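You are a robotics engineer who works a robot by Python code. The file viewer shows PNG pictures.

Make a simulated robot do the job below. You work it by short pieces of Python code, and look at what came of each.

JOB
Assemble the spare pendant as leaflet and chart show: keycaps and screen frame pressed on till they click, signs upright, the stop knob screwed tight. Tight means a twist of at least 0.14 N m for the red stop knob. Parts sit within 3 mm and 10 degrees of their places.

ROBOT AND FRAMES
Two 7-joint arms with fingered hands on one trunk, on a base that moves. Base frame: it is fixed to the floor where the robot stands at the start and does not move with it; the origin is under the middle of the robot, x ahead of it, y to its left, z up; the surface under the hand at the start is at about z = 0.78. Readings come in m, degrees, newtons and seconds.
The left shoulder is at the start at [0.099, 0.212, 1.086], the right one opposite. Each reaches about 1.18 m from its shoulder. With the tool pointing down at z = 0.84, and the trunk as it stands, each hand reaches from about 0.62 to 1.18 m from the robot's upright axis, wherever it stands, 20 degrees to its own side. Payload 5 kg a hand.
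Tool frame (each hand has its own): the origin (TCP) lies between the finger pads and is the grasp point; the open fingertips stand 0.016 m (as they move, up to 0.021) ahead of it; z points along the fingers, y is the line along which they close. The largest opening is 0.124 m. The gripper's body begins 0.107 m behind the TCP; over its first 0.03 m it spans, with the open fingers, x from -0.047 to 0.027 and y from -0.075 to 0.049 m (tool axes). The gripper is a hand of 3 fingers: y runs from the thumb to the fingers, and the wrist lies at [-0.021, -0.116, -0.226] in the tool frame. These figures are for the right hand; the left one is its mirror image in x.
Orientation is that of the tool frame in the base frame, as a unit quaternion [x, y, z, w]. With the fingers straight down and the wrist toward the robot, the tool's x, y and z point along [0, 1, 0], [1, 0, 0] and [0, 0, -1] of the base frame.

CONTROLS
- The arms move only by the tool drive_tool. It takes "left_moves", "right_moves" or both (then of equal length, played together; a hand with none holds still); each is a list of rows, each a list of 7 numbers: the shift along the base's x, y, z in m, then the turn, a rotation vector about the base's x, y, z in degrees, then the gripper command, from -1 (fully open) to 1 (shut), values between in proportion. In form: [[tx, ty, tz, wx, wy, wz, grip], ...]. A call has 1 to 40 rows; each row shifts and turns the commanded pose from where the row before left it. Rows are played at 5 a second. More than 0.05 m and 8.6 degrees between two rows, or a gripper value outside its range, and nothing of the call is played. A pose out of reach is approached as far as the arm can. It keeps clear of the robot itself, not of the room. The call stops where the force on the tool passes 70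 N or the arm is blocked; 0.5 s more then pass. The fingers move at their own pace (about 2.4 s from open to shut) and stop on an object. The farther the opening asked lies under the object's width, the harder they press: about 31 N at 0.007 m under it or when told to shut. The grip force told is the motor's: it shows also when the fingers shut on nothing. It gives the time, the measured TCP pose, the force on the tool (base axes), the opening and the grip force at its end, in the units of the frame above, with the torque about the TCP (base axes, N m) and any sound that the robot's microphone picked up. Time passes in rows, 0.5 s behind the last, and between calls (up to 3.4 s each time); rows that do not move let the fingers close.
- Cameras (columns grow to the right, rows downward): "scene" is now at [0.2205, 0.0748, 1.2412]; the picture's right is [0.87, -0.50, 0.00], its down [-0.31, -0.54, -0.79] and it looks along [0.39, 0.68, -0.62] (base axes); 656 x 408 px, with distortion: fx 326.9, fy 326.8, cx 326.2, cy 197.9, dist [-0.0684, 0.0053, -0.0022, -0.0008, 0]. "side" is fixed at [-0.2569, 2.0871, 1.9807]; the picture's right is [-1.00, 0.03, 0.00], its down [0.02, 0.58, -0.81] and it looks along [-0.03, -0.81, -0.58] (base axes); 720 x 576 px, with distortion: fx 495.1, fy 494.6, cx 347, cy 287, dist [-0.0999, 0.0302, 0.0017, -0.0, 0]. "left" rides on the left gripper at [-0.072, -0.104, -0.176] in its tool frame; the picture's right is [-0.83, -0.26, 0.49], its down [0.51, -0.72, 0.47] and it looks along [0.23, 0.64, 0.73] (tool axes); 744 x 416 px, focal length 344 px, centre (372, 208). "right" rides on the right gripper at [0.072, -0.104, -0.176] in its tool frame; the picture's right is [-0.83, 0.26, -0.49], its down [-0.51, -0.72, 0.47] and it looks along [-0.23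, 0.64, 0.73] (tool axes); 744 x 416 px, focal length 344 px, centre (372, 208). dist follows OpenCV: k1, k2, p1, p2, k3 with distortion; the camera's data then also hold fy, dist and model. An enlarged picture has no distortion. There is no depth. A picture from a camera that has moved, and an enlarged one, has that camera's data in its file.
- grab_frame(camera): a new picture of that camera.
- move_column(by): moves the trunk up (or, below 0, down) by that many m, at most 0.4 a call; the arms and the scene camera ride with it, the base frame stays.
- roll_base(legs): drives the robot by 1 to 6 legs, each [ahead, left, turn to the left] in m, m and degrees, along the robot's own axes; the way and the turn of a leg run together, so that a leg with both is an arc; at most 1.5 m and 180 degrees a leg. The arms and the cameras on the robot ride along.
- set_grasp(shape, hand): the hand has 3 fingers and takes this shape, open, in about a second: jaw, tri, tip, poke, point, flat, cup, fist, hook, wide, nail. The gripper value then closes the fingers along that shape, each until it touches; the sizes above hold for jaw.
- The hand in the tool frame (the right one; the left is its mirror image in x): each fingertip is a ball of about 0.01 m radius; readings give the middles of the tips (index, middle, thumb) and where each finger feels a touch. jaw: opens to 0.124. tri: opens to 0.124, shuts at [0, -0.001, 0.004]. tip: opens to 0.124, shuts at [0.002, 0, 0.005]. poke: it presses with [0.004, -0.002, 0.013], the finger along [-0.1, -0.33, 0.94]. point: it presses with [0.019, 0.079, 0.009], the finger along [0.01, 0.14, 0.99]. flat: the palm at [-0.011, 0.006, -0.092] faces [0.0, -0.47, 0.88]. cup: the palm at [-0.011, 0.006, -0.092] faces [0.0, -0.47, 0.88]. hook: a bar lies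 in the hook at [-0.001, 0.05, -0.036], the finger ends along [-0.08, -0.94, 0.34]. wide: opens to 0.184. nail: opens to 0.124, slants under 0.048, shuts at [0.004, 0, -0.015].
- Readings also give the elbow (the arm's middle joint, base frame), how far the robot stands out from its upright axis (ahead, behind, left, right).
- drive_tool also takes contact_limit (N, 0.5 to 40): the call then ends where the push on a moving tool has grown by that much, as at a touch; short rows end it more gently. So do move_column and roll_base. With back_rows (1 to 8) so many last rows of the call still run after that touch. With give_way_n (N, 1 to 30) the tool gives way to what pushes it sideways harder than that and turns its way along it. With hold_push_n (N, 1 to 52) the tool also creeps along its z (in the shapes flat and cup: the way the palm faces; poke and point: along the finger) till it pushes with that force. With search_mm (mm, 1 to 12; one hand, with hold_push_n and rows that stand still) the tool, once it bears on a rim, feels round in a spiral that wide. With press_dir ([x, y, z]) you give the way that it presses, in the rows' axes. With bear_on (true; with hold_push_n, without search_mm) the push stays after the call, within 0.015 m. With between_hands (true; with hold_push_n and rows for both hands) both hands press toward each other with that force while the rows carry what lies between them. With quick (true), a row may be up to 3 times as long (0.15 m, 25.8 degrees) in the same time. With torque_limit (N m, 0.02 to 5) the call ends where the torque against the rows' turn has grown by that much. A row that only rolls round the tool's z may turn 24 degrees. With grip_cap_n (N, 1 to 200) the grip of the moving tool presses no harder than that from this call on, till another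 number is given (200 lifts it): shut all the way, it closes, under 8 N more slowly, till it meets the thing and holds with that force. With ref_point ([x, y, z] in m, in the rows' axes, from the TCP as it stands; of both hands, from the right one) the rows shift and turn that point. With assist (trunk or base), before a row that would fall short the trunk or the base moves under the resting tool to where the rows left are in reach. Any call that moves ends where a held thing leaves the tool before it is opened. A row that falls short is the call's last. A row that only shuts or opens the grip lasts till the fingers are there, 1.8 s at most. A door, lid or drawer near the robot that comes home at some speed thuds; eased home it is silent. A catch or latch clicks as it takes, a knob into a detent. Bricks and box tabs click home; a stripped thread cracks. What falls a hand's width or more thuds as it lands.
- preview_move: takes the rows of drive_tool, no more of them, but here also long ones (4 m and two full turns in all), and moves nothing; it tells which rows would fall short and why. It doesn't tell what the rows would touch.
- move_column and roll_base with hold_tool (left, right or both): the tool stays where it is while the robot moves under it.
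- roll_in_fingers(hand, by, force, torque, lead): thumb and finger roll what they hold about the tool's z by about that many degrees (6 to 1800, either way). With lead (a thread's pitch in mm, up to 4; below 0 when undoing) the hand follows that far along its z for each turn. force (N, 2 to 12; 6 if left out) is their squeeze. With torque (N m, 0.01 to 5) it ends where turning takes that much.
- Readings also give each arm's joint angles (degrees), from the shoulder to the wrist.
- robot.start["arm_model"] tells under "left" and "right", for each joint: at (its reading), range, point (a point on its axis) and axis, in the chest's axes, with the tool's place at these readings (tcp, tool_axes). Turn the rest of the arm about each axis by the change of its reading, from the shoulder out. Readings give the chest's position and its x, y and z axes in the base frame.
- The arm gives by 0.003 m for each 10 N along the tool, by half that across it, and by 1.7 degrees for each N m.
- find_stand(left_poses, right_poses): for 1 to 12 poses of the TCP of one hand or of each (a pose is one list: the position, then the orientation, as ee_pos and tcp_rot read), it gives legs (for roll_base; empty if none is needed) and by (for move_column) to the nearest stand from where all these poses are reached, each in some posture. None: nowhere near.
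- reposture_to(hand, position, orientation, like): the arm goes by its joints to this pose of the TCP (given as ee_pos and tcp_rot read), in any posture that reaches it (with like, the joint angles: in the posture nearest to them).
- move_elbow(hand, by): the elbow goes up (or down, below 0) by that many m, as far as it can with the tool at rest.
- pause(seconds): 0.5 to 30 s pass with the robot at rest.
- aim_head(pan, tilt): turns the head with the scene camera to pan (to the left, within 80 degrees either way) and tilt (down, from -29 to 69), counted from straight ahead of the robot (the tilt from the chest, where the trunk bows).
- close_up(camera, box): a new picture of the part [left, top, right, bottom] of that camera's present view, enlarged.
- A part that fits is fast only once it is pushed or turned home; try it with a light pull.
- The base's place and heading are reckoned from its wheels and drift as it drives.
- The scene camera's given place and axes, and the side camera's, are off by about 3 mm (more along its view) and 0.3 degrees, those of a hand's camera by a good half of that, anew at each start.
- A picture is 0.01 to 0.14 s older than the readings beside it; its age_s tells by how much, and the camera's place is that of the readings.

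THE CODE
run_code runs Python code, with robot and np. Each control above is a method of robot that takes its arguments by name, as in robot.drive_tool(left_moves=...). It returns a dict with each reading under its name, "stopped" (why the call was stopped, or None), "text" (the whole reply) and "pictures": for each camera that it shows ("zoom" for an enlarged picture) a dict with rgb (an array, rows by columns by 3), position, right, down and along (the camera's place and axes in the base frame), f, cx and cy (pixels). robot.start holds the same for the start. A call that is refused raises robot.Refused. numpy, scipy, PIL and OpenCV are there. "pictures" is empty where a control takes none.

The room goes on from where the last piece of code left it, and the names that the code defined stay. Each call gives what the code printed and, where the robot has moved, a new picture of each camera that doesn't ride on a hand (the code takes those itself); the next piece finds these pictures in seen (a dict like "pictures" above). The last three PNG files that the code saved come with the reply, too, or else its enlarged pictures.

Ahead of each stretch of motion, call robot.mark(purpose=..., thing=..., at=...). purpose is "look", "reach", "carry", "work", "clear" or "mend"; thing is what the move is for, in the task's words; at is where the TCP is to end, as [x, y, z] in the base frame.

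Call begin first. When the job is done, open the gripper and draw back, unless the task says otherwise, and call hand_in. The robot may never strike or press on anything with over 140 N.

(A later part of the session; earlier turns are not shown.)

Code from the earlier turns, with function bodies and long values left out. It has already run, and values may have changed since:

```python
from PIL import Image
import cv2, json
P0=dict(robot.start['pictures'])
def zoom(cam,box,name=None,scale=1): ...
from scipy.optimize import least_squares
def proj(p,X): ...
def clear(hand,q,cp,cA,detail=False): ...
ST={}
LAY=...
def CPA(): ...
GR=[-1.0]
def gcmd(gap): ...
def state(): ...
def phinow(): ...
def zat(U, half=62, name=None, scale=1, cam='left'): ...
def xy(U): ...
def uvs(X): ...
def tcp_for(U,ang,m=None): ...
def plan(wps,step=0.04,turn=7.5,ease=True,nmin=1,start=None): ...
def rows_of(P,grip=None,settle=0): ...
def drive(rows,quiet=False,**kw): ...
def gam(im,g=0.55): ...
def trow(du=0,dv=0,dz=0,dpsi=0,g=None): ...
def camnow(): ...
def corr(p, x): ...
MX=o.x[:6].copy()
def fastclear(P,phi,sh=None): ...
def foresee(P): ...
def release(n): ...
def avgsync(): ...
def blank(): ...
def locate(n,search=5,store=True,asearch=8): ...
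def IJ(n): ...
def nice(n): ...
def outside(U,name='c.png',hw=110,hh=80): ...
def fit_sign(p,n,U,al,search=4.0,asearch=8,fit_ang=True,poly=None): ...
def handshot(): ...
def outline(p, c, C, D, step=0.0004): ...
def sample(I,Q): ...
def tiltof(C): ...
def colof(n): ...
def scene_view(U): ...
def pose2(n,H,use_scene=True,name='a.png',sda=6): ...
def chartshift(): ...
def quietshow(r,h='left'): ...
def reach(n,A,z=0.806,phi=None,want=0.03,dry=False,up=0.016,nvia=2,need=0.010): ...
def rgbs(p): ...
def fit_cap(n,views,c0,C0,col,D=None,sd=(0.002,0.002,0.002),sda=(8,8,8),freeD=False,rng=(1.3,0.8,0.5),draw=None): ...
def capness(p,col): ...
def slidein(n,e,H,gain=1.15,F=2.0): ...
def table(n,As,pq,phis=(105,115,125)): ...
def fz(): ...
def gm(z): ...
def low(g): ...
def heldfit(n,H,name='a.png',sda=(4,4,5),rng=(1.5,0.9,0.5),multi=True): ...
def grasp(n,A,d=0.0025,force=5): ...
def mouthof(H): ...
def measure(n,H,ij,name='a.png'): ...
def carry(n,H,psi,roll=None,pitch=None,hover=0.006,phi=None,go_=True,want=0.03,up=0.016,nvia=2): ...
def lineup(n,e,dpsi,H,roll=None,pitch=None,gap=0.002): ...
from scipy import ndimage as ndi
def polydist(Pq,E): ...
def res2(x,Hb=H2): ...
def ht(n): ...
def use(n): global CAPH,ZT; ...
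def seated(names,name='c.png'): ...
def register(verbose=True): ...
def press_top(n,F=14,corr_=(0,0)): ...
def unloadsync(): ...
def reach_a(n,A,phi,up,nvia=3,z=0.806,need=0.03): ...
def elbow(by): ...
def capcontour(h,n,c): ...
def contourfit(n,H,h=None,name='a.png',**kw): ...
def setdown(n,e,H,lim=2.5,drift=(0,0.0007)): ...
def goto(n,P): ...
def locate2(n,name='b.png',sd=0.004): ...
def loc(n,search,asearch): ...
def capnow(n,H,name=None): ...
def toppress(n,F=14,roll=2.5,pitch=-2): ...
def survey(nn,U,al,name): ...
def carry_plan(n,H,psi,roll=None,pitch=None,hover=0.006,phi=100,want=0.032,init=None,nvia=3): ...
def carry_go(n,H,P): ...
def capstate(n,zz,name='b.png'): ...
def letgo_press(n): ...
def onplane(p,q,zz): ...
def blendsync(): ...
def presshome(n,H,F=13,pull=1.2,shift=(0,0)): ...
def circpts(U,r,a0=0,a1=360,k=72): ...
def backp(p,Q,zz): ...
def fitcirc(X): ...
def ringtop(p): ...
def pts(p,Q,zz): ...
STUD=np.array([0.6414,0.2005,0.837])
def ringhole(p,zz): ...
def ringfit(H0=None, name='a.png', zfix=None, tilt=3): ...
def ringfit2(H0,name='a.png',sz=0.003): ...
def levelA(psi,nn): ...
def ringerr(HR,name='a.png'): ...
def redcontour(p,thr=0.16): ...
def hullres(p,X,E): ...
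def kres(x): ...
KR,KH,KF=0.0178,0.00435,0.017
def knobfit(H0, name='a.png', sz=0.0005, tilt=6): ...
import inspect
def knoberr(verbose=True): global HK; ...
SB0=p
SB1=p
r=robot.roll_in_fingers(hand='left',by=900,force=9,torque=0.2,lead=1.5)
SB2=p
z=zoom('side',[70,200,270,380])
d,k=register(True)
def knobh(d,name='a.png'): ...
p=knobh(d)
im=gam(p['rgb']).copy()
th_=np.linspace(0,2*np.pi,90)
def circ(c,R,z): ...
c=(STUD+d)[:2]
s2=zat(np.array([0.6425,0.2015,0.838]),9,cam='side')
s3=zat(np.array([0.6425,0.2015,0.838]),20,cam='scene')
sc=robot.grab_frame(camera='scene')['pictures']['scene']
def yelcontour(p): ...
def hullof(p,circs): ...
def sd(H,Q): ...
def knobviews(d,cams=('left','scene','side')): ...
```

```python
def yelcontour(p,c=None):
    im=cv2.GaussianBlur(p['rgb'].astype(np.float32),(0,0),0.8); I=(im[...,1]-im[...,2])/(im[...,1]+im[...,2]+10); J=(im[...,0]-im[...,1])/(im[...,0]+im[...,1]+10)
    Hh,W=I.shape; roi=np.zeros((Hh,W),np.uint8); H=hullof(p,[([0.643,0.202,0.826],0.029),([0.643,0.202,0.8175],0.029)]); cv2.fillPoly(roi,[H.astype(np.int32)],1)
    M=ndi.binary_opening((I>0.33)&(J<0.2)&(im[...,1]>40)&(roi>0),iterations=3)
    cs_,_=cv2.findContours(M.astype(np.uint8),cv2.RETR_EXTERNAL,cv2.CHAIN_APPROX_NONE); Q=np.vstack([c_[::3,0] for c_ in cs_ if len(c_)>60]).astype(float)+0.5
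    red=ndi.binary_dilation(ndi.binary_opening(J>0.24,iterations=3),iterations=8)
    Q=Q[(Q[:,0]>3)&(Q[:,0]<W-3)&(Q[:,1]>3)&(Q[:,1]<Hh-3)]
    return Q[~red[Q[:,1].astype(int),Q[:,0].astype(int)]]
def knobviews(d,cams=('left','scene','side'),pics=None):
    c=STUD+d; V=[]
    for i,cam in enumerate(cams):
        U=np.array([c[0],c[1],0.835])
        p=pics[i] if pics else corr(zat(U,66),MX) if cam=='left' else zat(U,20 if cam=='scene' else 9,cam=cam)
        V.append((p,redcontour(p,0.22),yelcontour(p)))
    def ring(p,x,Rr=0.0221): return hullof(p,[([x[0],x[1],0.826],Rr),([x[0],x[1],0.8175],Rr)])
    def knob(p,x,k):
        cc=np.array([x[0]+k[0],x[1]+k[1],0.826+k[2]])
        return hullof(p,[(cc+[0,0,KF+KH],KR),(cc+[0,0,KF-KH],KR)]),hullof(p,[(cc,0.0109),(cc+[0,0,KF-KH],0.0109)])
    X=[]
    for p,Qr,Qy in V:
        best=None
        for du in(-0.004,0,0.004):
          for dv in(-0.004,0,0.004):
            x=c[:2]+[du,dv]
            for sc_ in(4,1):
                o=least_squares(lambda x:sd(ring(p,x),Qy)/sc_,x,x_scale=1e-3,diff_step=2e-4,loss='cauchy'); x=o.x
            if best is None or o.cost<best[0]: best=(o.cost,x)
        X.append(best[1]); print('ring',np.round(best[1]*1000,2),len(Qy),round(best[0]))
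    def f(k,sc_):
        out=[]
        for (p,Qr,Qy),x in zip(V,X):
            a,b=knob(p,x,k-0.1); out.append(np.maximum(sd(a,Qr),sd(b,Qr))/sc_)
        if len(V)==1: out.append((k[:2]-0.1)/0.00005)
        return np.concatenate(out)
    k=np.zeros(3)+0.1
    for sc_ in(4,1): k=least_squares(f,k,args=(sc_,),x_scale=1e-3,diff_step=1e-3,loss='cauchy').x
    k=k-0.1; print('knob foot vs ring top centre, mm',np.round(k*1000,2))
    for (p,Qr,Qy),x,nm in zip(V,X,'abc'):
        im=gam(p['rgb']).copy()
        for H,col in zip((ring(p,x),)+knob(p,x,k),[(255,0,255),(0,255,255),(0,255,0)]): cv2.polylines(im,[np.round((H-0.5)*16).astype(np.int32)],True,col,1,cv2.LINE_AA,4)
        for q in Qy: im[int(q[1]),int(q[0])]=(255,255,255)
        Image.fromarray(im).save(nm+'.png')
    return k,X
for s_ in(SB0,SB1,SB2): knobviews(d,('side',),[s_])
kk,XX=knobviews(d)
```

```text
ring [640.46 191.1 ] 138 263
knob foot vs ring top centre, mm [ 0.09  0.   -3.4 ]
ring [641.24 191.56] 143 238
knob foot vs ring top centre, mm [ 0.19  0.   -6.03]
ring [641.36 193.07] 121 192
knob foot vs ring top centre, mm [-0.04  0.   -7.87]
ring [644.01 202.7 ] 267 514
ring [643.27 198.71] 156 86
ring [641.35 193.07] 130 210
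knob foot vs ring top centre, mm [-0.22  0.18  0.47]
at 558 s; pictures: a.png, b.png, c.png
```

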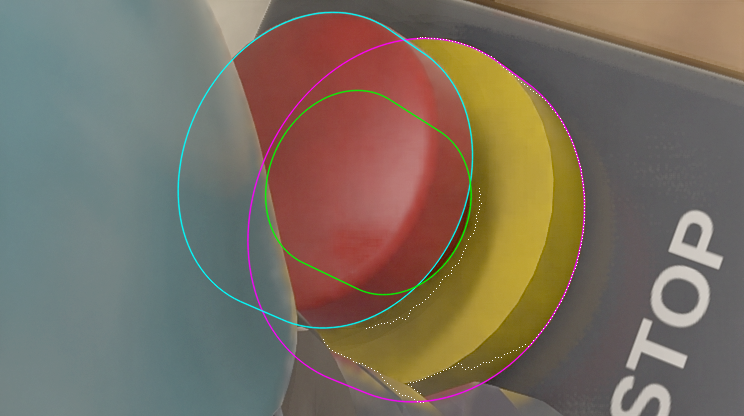

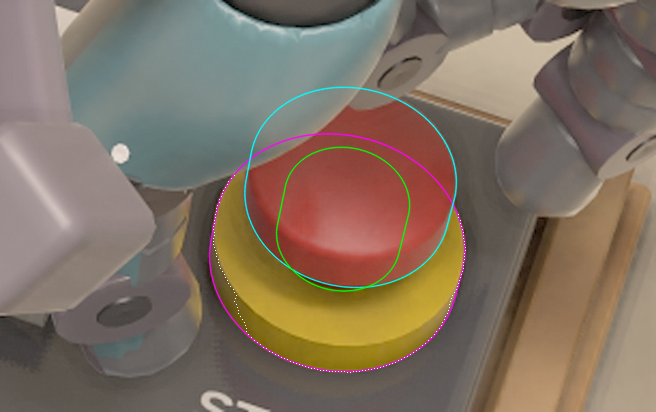

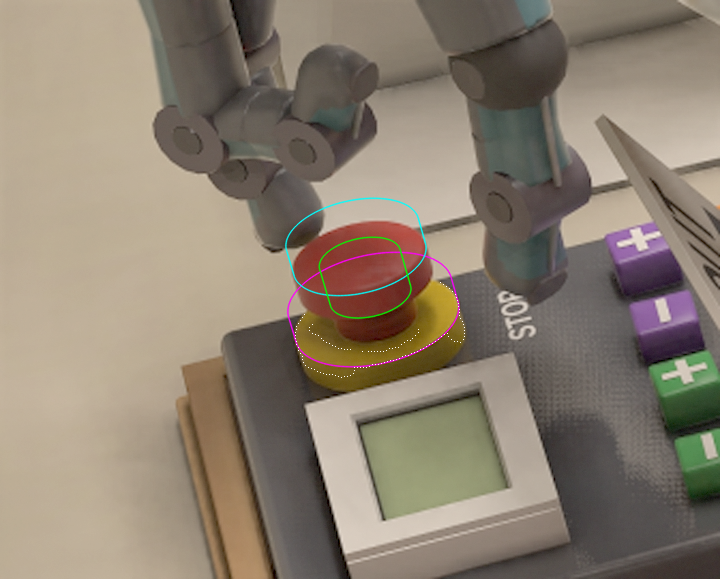

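```python
KC=np.array([STUD[0]+d[0]+0.0004,STUD[1]+d[1]+0.0003,0.826+d[2]+KF+0.0004]); print(KC)
avgsync(); GR[0]=gcmd(0.0594)
M0=np.array([-0.0005,-0.0007,0.0044])
G=tcp_for(KC,(-20,0,0),M0); print(np.round(G,4))
P1=plan([G],step=0.02,turn=6,nmin=3); foresee(P1)
P2=plan([tcp_for(KC,(ps,0,0),M0) for ps in(-30,-40,-50,-60)],start=G,turn=4,ease=False)
foresee(np.vstack([P1,P2]))
for ph in(70,80,90,100,110): print(ph,np.round(fastclear(np.array([tcp_for(KC,(ps,0,0),M0) for ps in(0,-10,-20,-30,-40,-50,-60,-70)]),ph)*1000))
# leaflet's shift, from its top-left corner in the head picture
for q in((443,204),(446,198)):
    try: print(np.round(onplane(sc,np.array(q,float),1.046),4))
    except Exception as ex: print(ex)
```

```text
[0.6437 0.2025 0.8437]
[  0.6445   0.2027   0.8481 -20.       0.       0.    ]
rows 6 phi now 81 sim [81 78 75] clear mm [45 46 47 48 48 49] min 45 q end [ 61  47 -75 120  25 -65  56]
rows 17 phi now 81 sim [81 78 75 76 78 80 82 84 86] clear mm [45 46 47 48 48 49 47 44 42 40 38 35 32 30 27 24 22] min 22 q end [ 73  51 -86 113  60 -42   5]
70 [48. 67. 49. 42. 34. 25. 17. 11.]
80 [48. 67. 52. 46. 40. 33. 27. 23.]
90 [48. 67. 88. 54. 48. 43. 39. 36.]
100 [48. 67. 88. 72. 63. 57. 52. 51.]
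110 [ 48.  67.  88. 108.  71.  65.  62.  63.]
[0.596  0.0902 1.046 ]
[0.611  0.0877 1.046 ]
at 558 s; pictures: none, as the robot has not moved
```

```python
G=tcp_for(KC,(-15,0,0),M0)
robot.mark(purpose='reach',thing='red stop knob',at=[float(x) for x in xy(G[:3])])
P1=plan([G],step=0.02,turn=7,nmin=3); foresee(P1)
g=np.linspace(gcmd(0.0594),gcmd(0.050),len(P1))
r=drive(rows_of(P1,grip=g,settle=2))
HK=(np.array([-0.0005,-0.0007,0.0044]),np.array([0,0,-1.]))
e,h=knoberr()
print(r['left_fingertips'],r['left_wrist_torque'],r.get('left_touch'))
p=zat(np.array([0.6414,0.2005,0.845]),14,cam='side'); Image.fromarray(gam(p['rgb'])).save('b.png')
```

```text
rows 6 phi now 81 sim [81 77 74] clear mm [46 47 48 50 51 52] min 45 q end [ 60  46 -75 121  23 -69  61]
t 559.7  [0.6434 0.2021 0.8482] F [0.  0.1 0.2] gap 0.0516 gf 0.1
   angs [-15.3  -0.2  -0.1] err [-1.1 -0.7  0.1] q [59, 46, -74, 120, 23, -68, 60] phi 74 [0.043, 0.082, 0.153]
knob in hand [-1.9 -0.9  4.3] axis [-0.5  0.2] 164 median res 0.03 world [0.6428 0.2012 0.8444] tilt [ 0.  -0.3]
marks ['P', ('c', 'purple+')] shift mm [1.61 0.31 0.11] sd [0.34 0.18 0.89] res [ 0.04 -0.03 -0.04  0.06]
foot [0.6428 0.2013 0.8274] rim [0.6428 0.2012 0.8444] e foot mm [ 0.25 -0.52  9.69] e rim [ 0.24 -0.42]
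[[-0.0011, 0.0352, 0.0053], [0.0127, -0.0036, -0.0565], [0.0, -0.0358, 0.0027]] [0.01, -0.03, 0.0] None
at 560 s; pictures: scene, side, a.png, b.png
```

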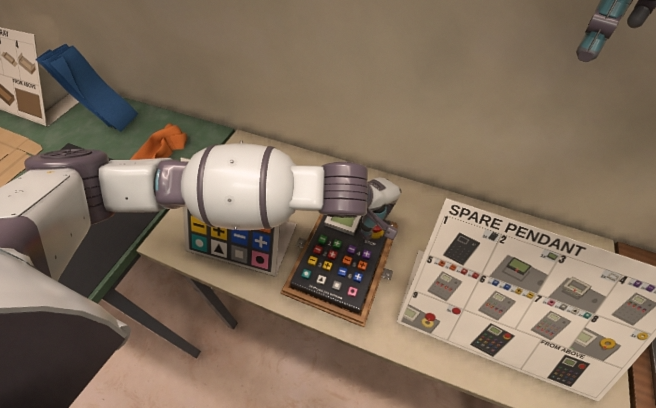

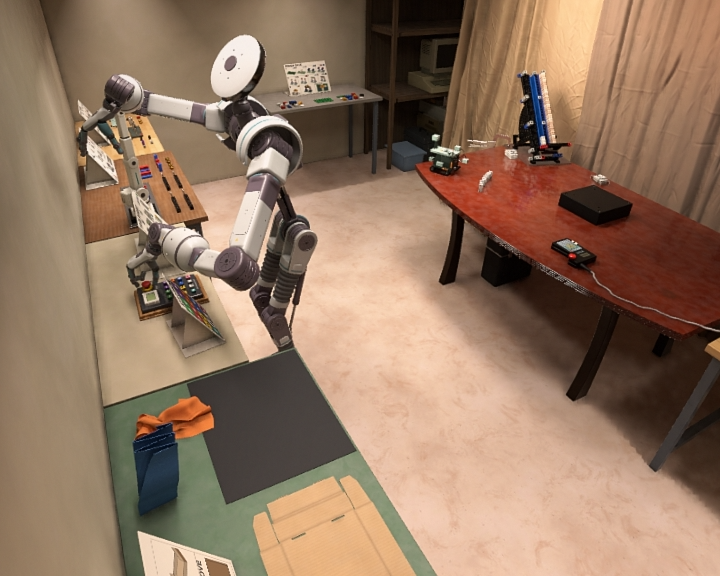

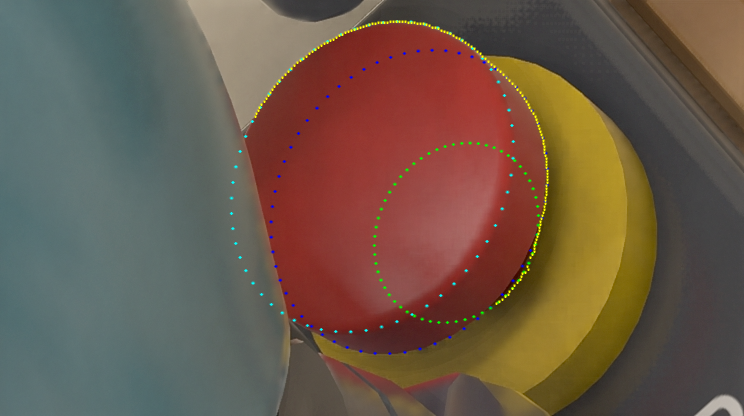

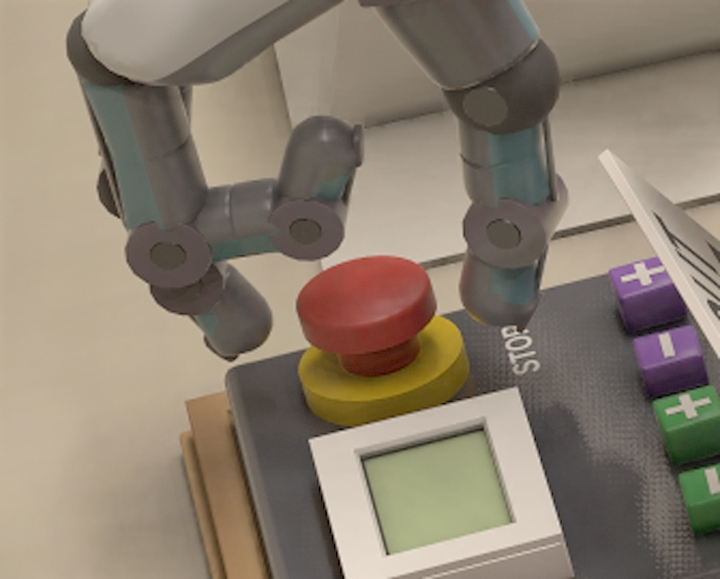

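```python
robot.mark(purpose='work',thing='red stop knob',at=[float(x) for x in xy([0.6435,0.2018,0.848])])
r=drive([trow(-0.0005,-0.0008,0,g=gcmd(0.044)),trow(g=gcmd(0.020)),trow(g=gcmd(0.020))],grip_cap_n=18)
print(r['left_fingertips'],r['left_wrist_torque'],r.get('left_touch'))
T0=r['left_wrist_torque']
r=drive([trow(dpsi=-2.5) for _ in range(14)],torque_limit=0.2)
print(r['stopped'],r['left_fingertips'],r['left_wrist_torque'],r.get('left_touch'),r.get('heard'))
p=zat(np.array([0.6414,0.2005,0.845]),14,cam='side'); Image.fromarray(gam(p['rgb'])).save('b.png')
p=zat(KC,70); Image.fromarray(gam(p['rgb'])).save('a.png')
```

```text
t 561.8  [0.644  0.2012 0.8472] F [ 0.1 -0.6  0. ] gap 0.0297 gf 17.7
   angs [-15.3  -0.2  -0.1] err [-0.  -0.8 -0.9] q [59, 46, -74, 120, 23, -68, 60] phi 74 [0.042, 0.081, 0.153]
[[-0.0008, 0.0239, 0.0057], [0.0129, -0.0056, -0.0664], [0.0, -0.0263, 0.0028]] [0.0, 0.01, 0.03] [[-0.0009, 0.0172, 0.0062], None, [0.0001, -0.0176, 0.0055]]
t 563.5 stopped in row 5 (left hand): the torque grew by the amount  [0.6437 0.2011 0.8473] F [-0.3  0.7  0.5] gap 0.0298 gf 18.1
   angs [-24.9   0.    0. ] err None q [61, 48, -75, 119, 28, -61, 51] phi 76 [0.039, 0.099, 0.157]
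stopped in row 5 (left hand): the torque grew by the amount asked; the commanded pose is now the measured one [[-0.0028, 0.0246, 0.005], [0.0132, -0.0024, -0.071], [-0.0035, -0.0262, 0.0033]] [-0.03, 0.01, 0.23] [[-0.0018, 0.0178, 0.0059], None, [-0.0034, -0.0177, 0.0043]] None
at 563 s; pictures: scene, side, b.png, a.png
```

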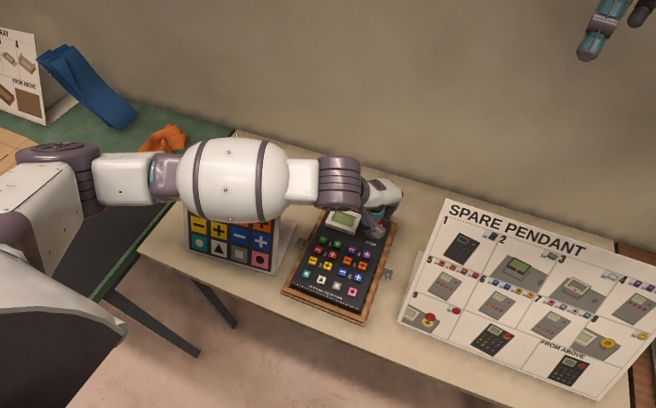

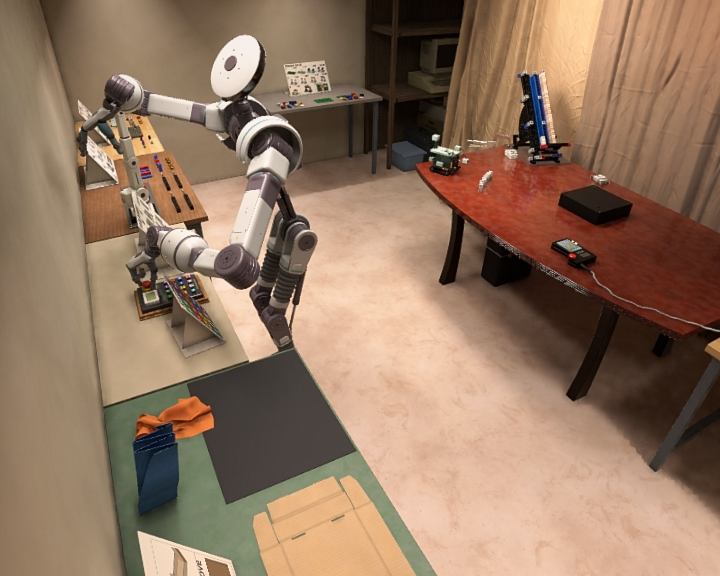

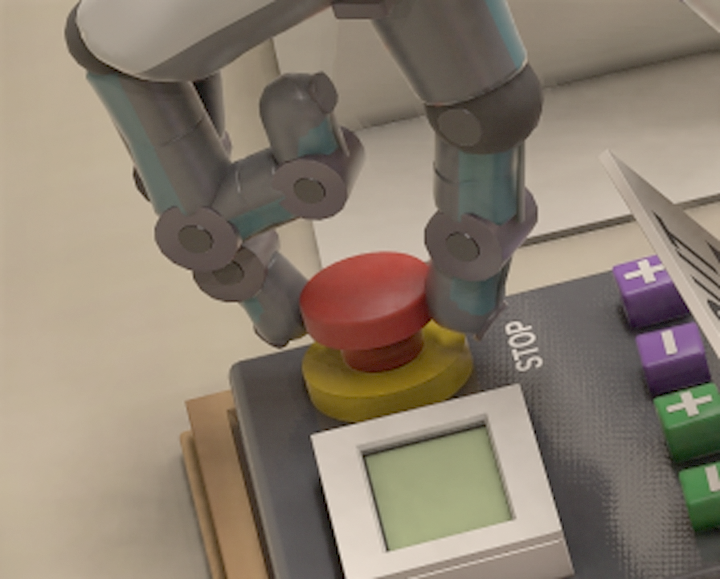

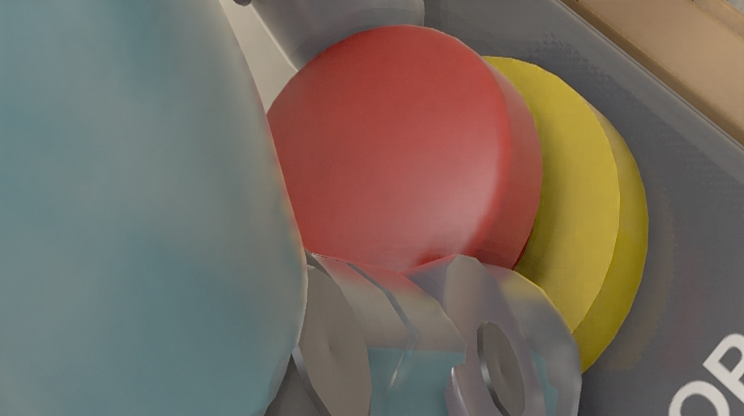

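```python
c=avgsync()
goal=(0.645,0.215,1.03,-28,0,0)
robot.mark(purpose='clear',thing='red stop knob',at=[float(x) for x in xy(goal[:3])])
P=plan([(c[0],c[1],c[2]+0.035,c[3],0,0),goal],step=0.035); foresee(P)
print(robot.preview_move(left_moves=rows_of(P))['text'][:200])
g0=gcmd(0.054)
g=np.r_[g0,np.linspace(g0,-1,len(P))[1:]]
rows=[trow(g=g0)]+rows_of(P,grip=g,settle=2)
r=drive(rows)
print(r.get('heard'),r.get('left_touch'))
seated(sum([list(x) for x in LAY],[]),'c.png')
```

```text
rows 7 phi now 76 sim [76 76 76 76] clear mm [ 53  97  96  98 108 110 111] min 49 q end [ 75  52 -68 129  48 -72  46]
every row is in reach
left fingertips at the last pose, as now bent (base frame): [[0.528, 0.452, 1.025], [0.503, 0.469, 1.101], [0.478, 0.454, 1.027]]
t 567.1  [0.6428 0.2122 1.0307] F [-0.4  0.   0.3] gap 0.1168 gf 0.1
   angs [-28.3  -0.2   0.1] err [-2.2 -2.8  0.7] q [74, 52, -67, 129, 48, -72, 45] phi 75 [0.152, 0.109, 0.157]
None None
  seated green- [-0.06 -0.12] deg -1.9 score 0.94
  seated green+ [ 0.03 -0.1 ] deg 2.4 score 0.93
  seated purple- [-0.01 -0.16] deg -1.2 score 0.95
  seated purple+ [ 0.05 -0.16] deg 2.4 score 0.95
  seated red- [-0.09 -0.1 ] deg -1.6 score 0.95
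  seated red+ [-0.01 -0.13] deg 1.5 score 0.95
  seated orange- [-0.08 -0.19] deg 0.2 score 0.97
  seated orange+ [-0.   -0.19] deg -0.1 score 0.97
  seated yellow- [-0.13 -0.19] deg 2.6 score 0.99
  seated yellow+ [-0.08 -0.17] deg 1.3 score 0.99
  seated blue- [-0.05 -0.19] deg 5.1 score 0.96
  seated blue+ [ 0.02 -0.19] deg 0.2 score 0.96
  seated teal [-0.13 -0.14] deg 0.2 score 0.92
  seated tri [-0.46 -0.2 ] deg 2.2 score 0.99
  seated grey [-0.07 -0.2 ] deg 1.9 score 0.8
  seated pink [-0.11 -0.23] deg 0.2 score 0.99
at 568 s; pictures: scene, side, c.png
```

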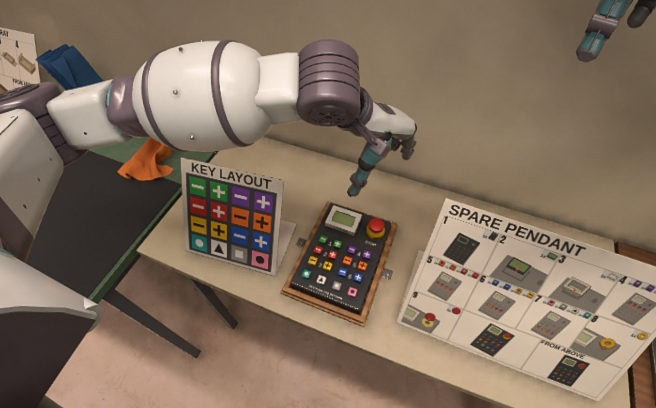

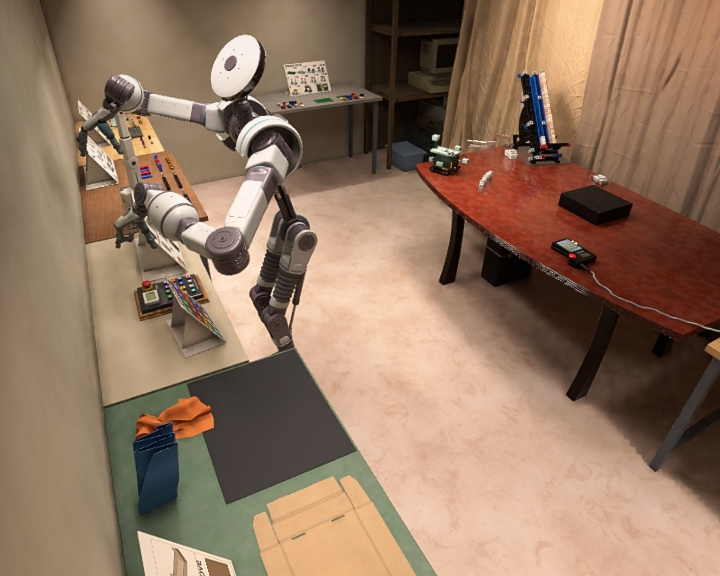

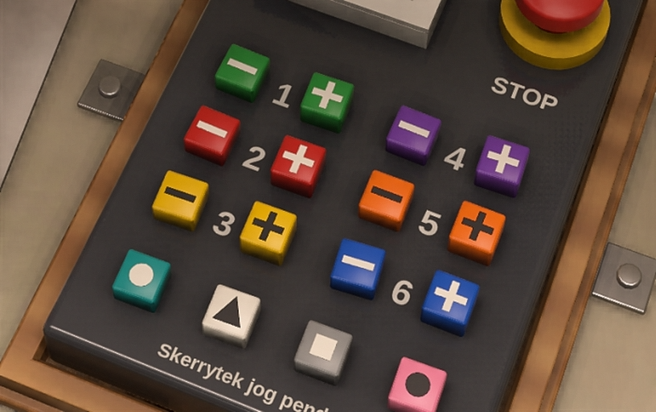

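```python
d=np.array([0.0005,0.0005,0])
try: kk,XX=knobviews(d,('left','scene'))
except Exception as ex: print(ex)
z=zoom('scene',[165,145,425,335]); Image.fromarray(gam(z['rgb'])).resize((1100,690)).save('a.png')
z=zat(np.array([0.60,0.25,0.82]),34,cam='side'); Image.fromarray(gam(z['rgb'])).save('b.png')
a=P0['side']['rgb']; b=robot.grab_frame(camera='side')['pictures']['side']['rgb']
Image.fromarray(np.hstack([a[60:576,40:400],b[60:576,40:400]])).resize((1440,1032)).save('c.png')
print(chartshift())
```

```text
ring [642.01 199.93] 150 50
ring [642.09 197.03] 159 68
knob foot vs ring top centre, mm [-0.92  0.31  2.17]
((-0.0659666045164613, 0.1529372260923374), 0.8376800160349152)
at 574 s; pictures: a.png, b.png, c.png
```

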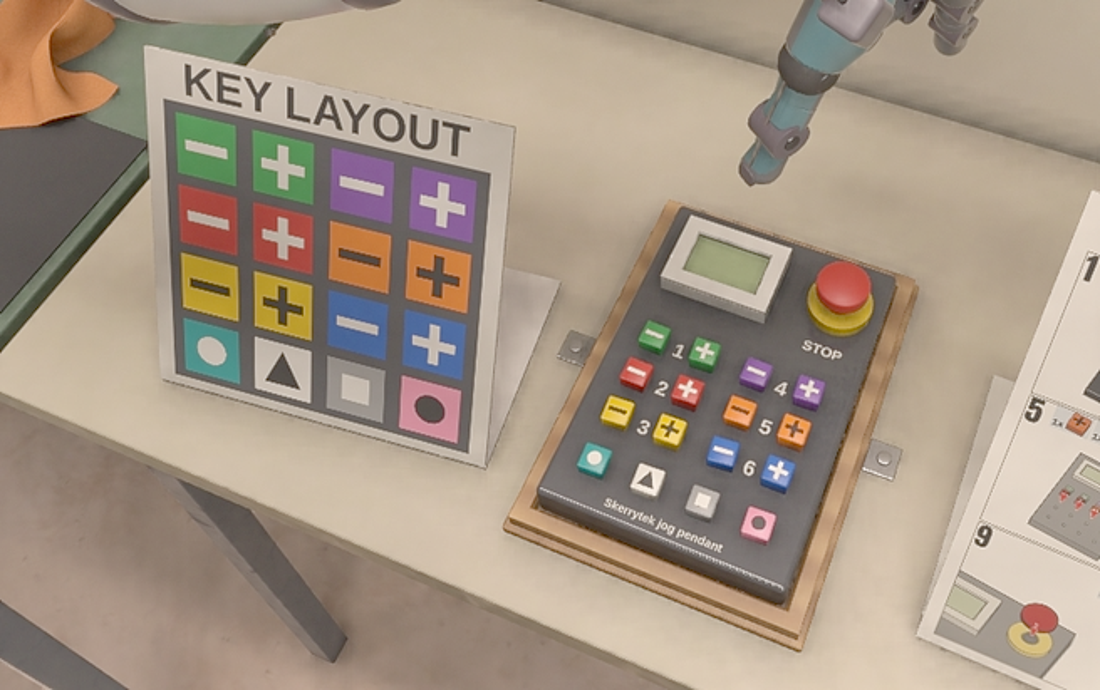

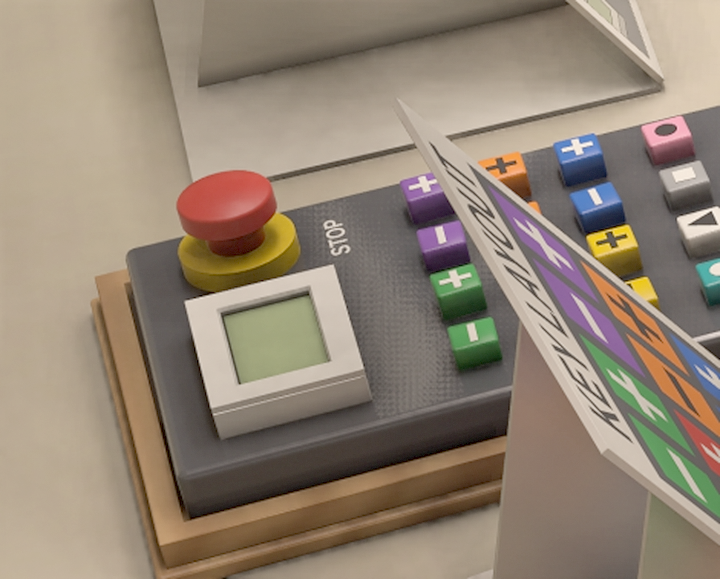

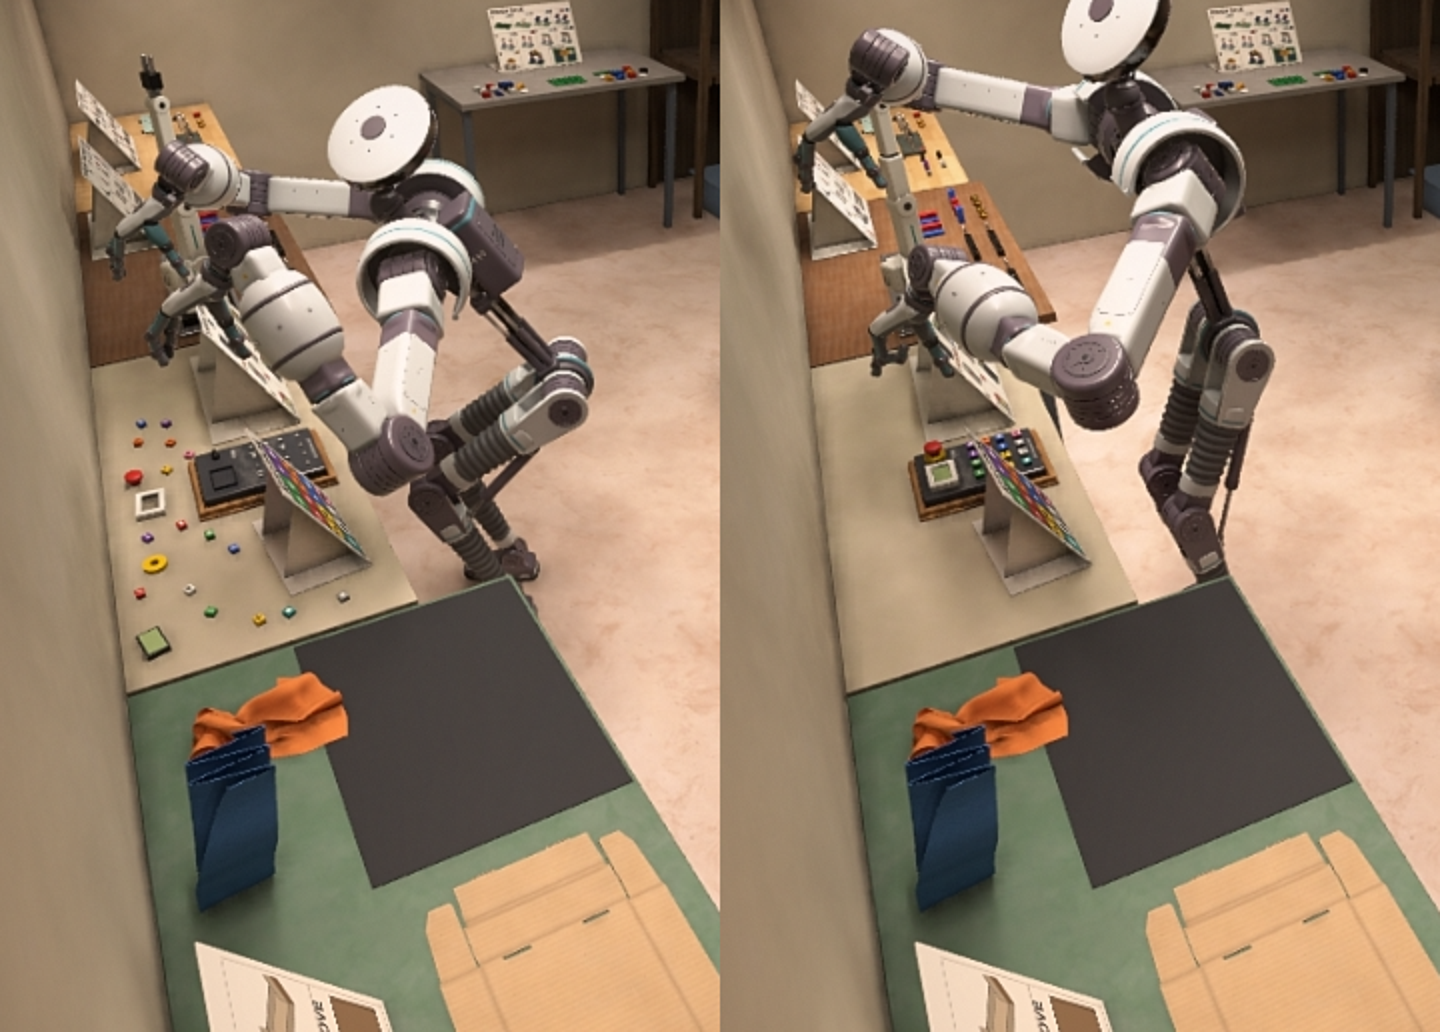

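```python
def yelcontour(p,c=None):
    im=cv2.GaussianBlur(p['rgb'].astype(np.float32),(0,0),0.8); I=(im[...,1]-im[...,2])/(im[...,1]+im[...,2]+4); J=(im[...,0]-im[...,1])/(im[...,0]+im[...,1]+10)
    Hh,W=I.shape; roi=np.zeros((Hh,W),np.uint8); H=hullof(p,[([0.643,0.202,0.826],0.031),([0.643,0.202,0.8175],0.031)]); cv2.fillPoly(roi,[H.astype(np.int32)],1)
    M=ndi.binary_opening((I>0.36)&(J<0.3)&(im[...,1]>18)&(roi>0),iterations=2)
    lab,k=ndi.label(M); M=lab==1+np.argmax(ndi.sum(M,lab,range(1,k+1)))
    cs_,_=cv2.findContours(M.astype(np.uint8),cv2.RETR_EXTERNAL,cv2.CHAIN_APPROX_NONE); Q=np.vstack([c_[::2,0] for c_ in cs_ if len(c_)>60]).astype(float)+0.5
    Hl=cv2.convexHull(Q.astype(np.float32)); Q=Q[sd(Hl,Q)<1.5]
    red=ndi.binary_dilation(ndi.binary_opening(J>0.3,iterations=3),iterations=6)
    Q=Q[(Q[:,0]>3)&(Q[:,0]<W-3)&(Q[:,1]>3)&(Q[:,1]<Hh-3)]
    return Q[~red[Q[:,1].astype(int),Q[:,0].astype(int)]]
rc0=redcontour
redcontour=lambda p,thr=0.16: rc0(p,0.27)
kk,XX=knobviews(d,('left','scene','side'))
redcontour=rc0
for nm in 'abc':
    im=Image.open(nm+'.png'); w,h_=im.size; im.crop((w//2-170,h_//2-140,w//2+170,h_//2+140)).resize((1020,840),Image.LANCZOS).save(nm+'.png')
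```

```text
ring [642.03 199.97] 232 49
ring [642.04 197.04] 233 53
ring [640.01 204.48] 128 60
knob foot vs ring top centre, mm [-0.28  0.32  0.73]
at 577 s; pictures: a.png, b.png, c.png
```

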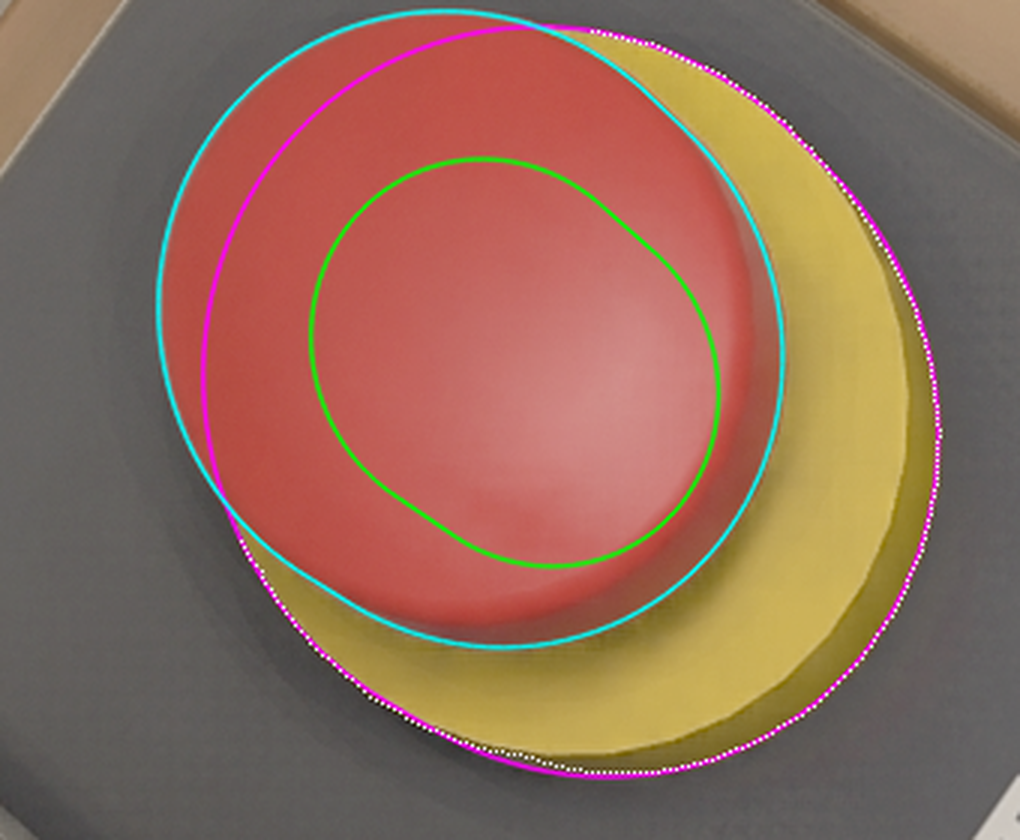

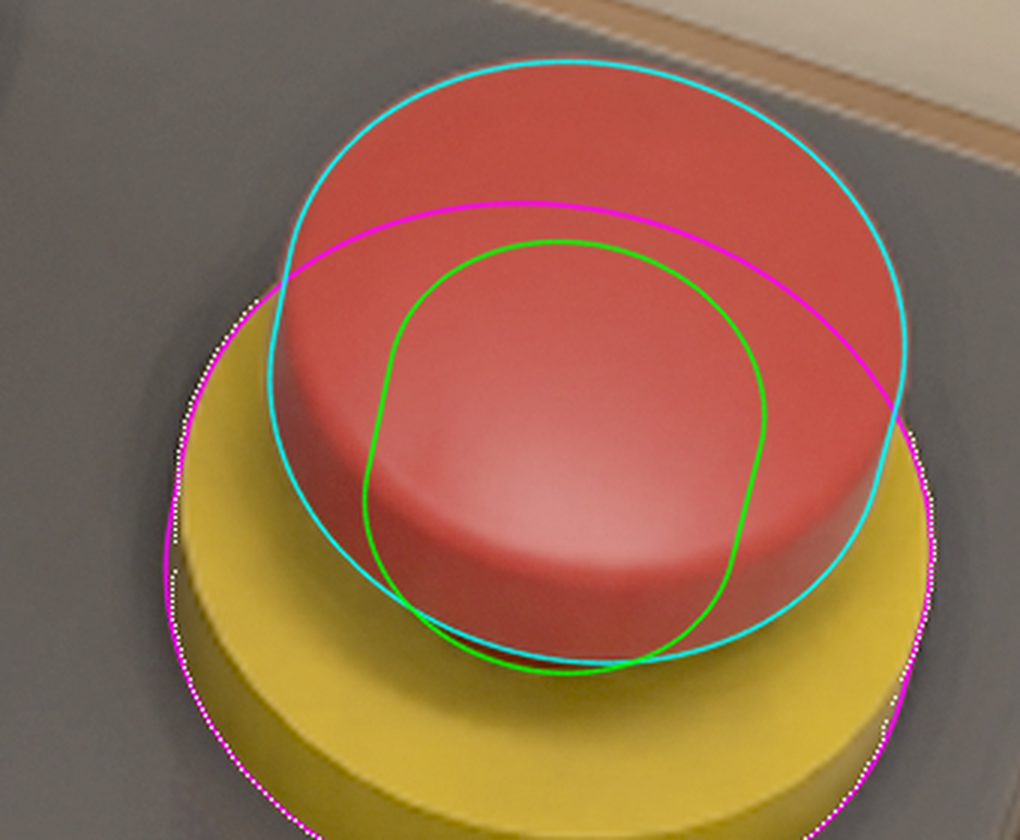

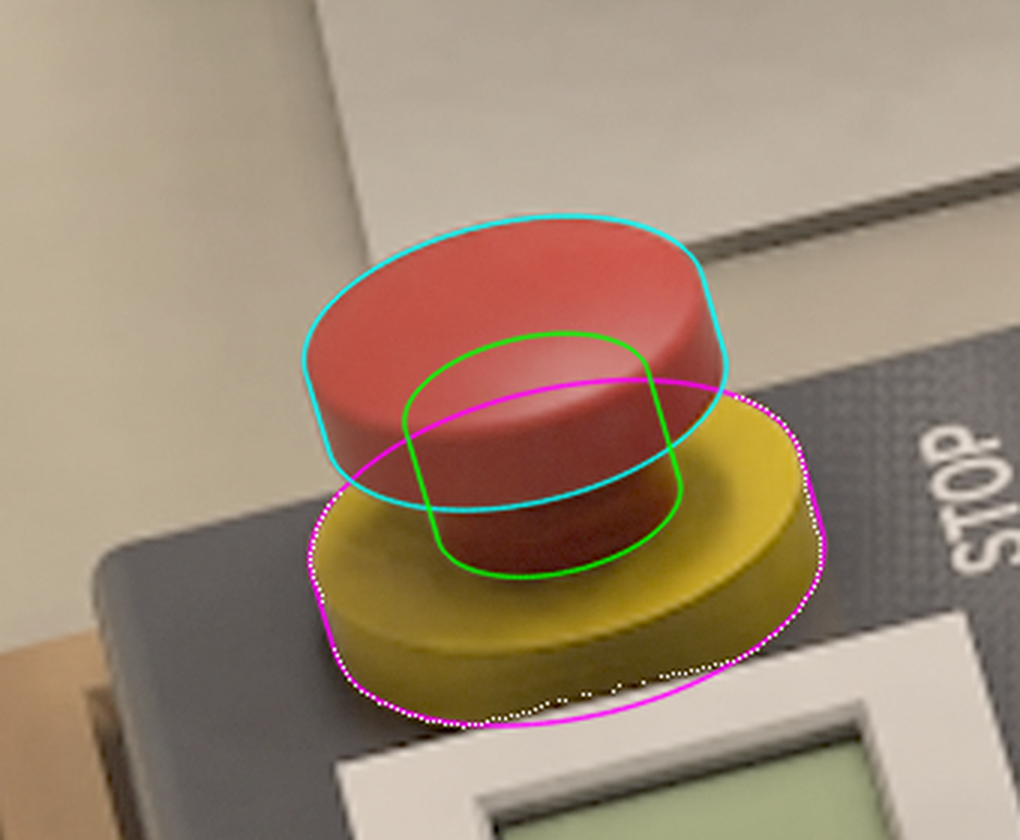

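Request:
hand_in()

```text
Handed in.
```

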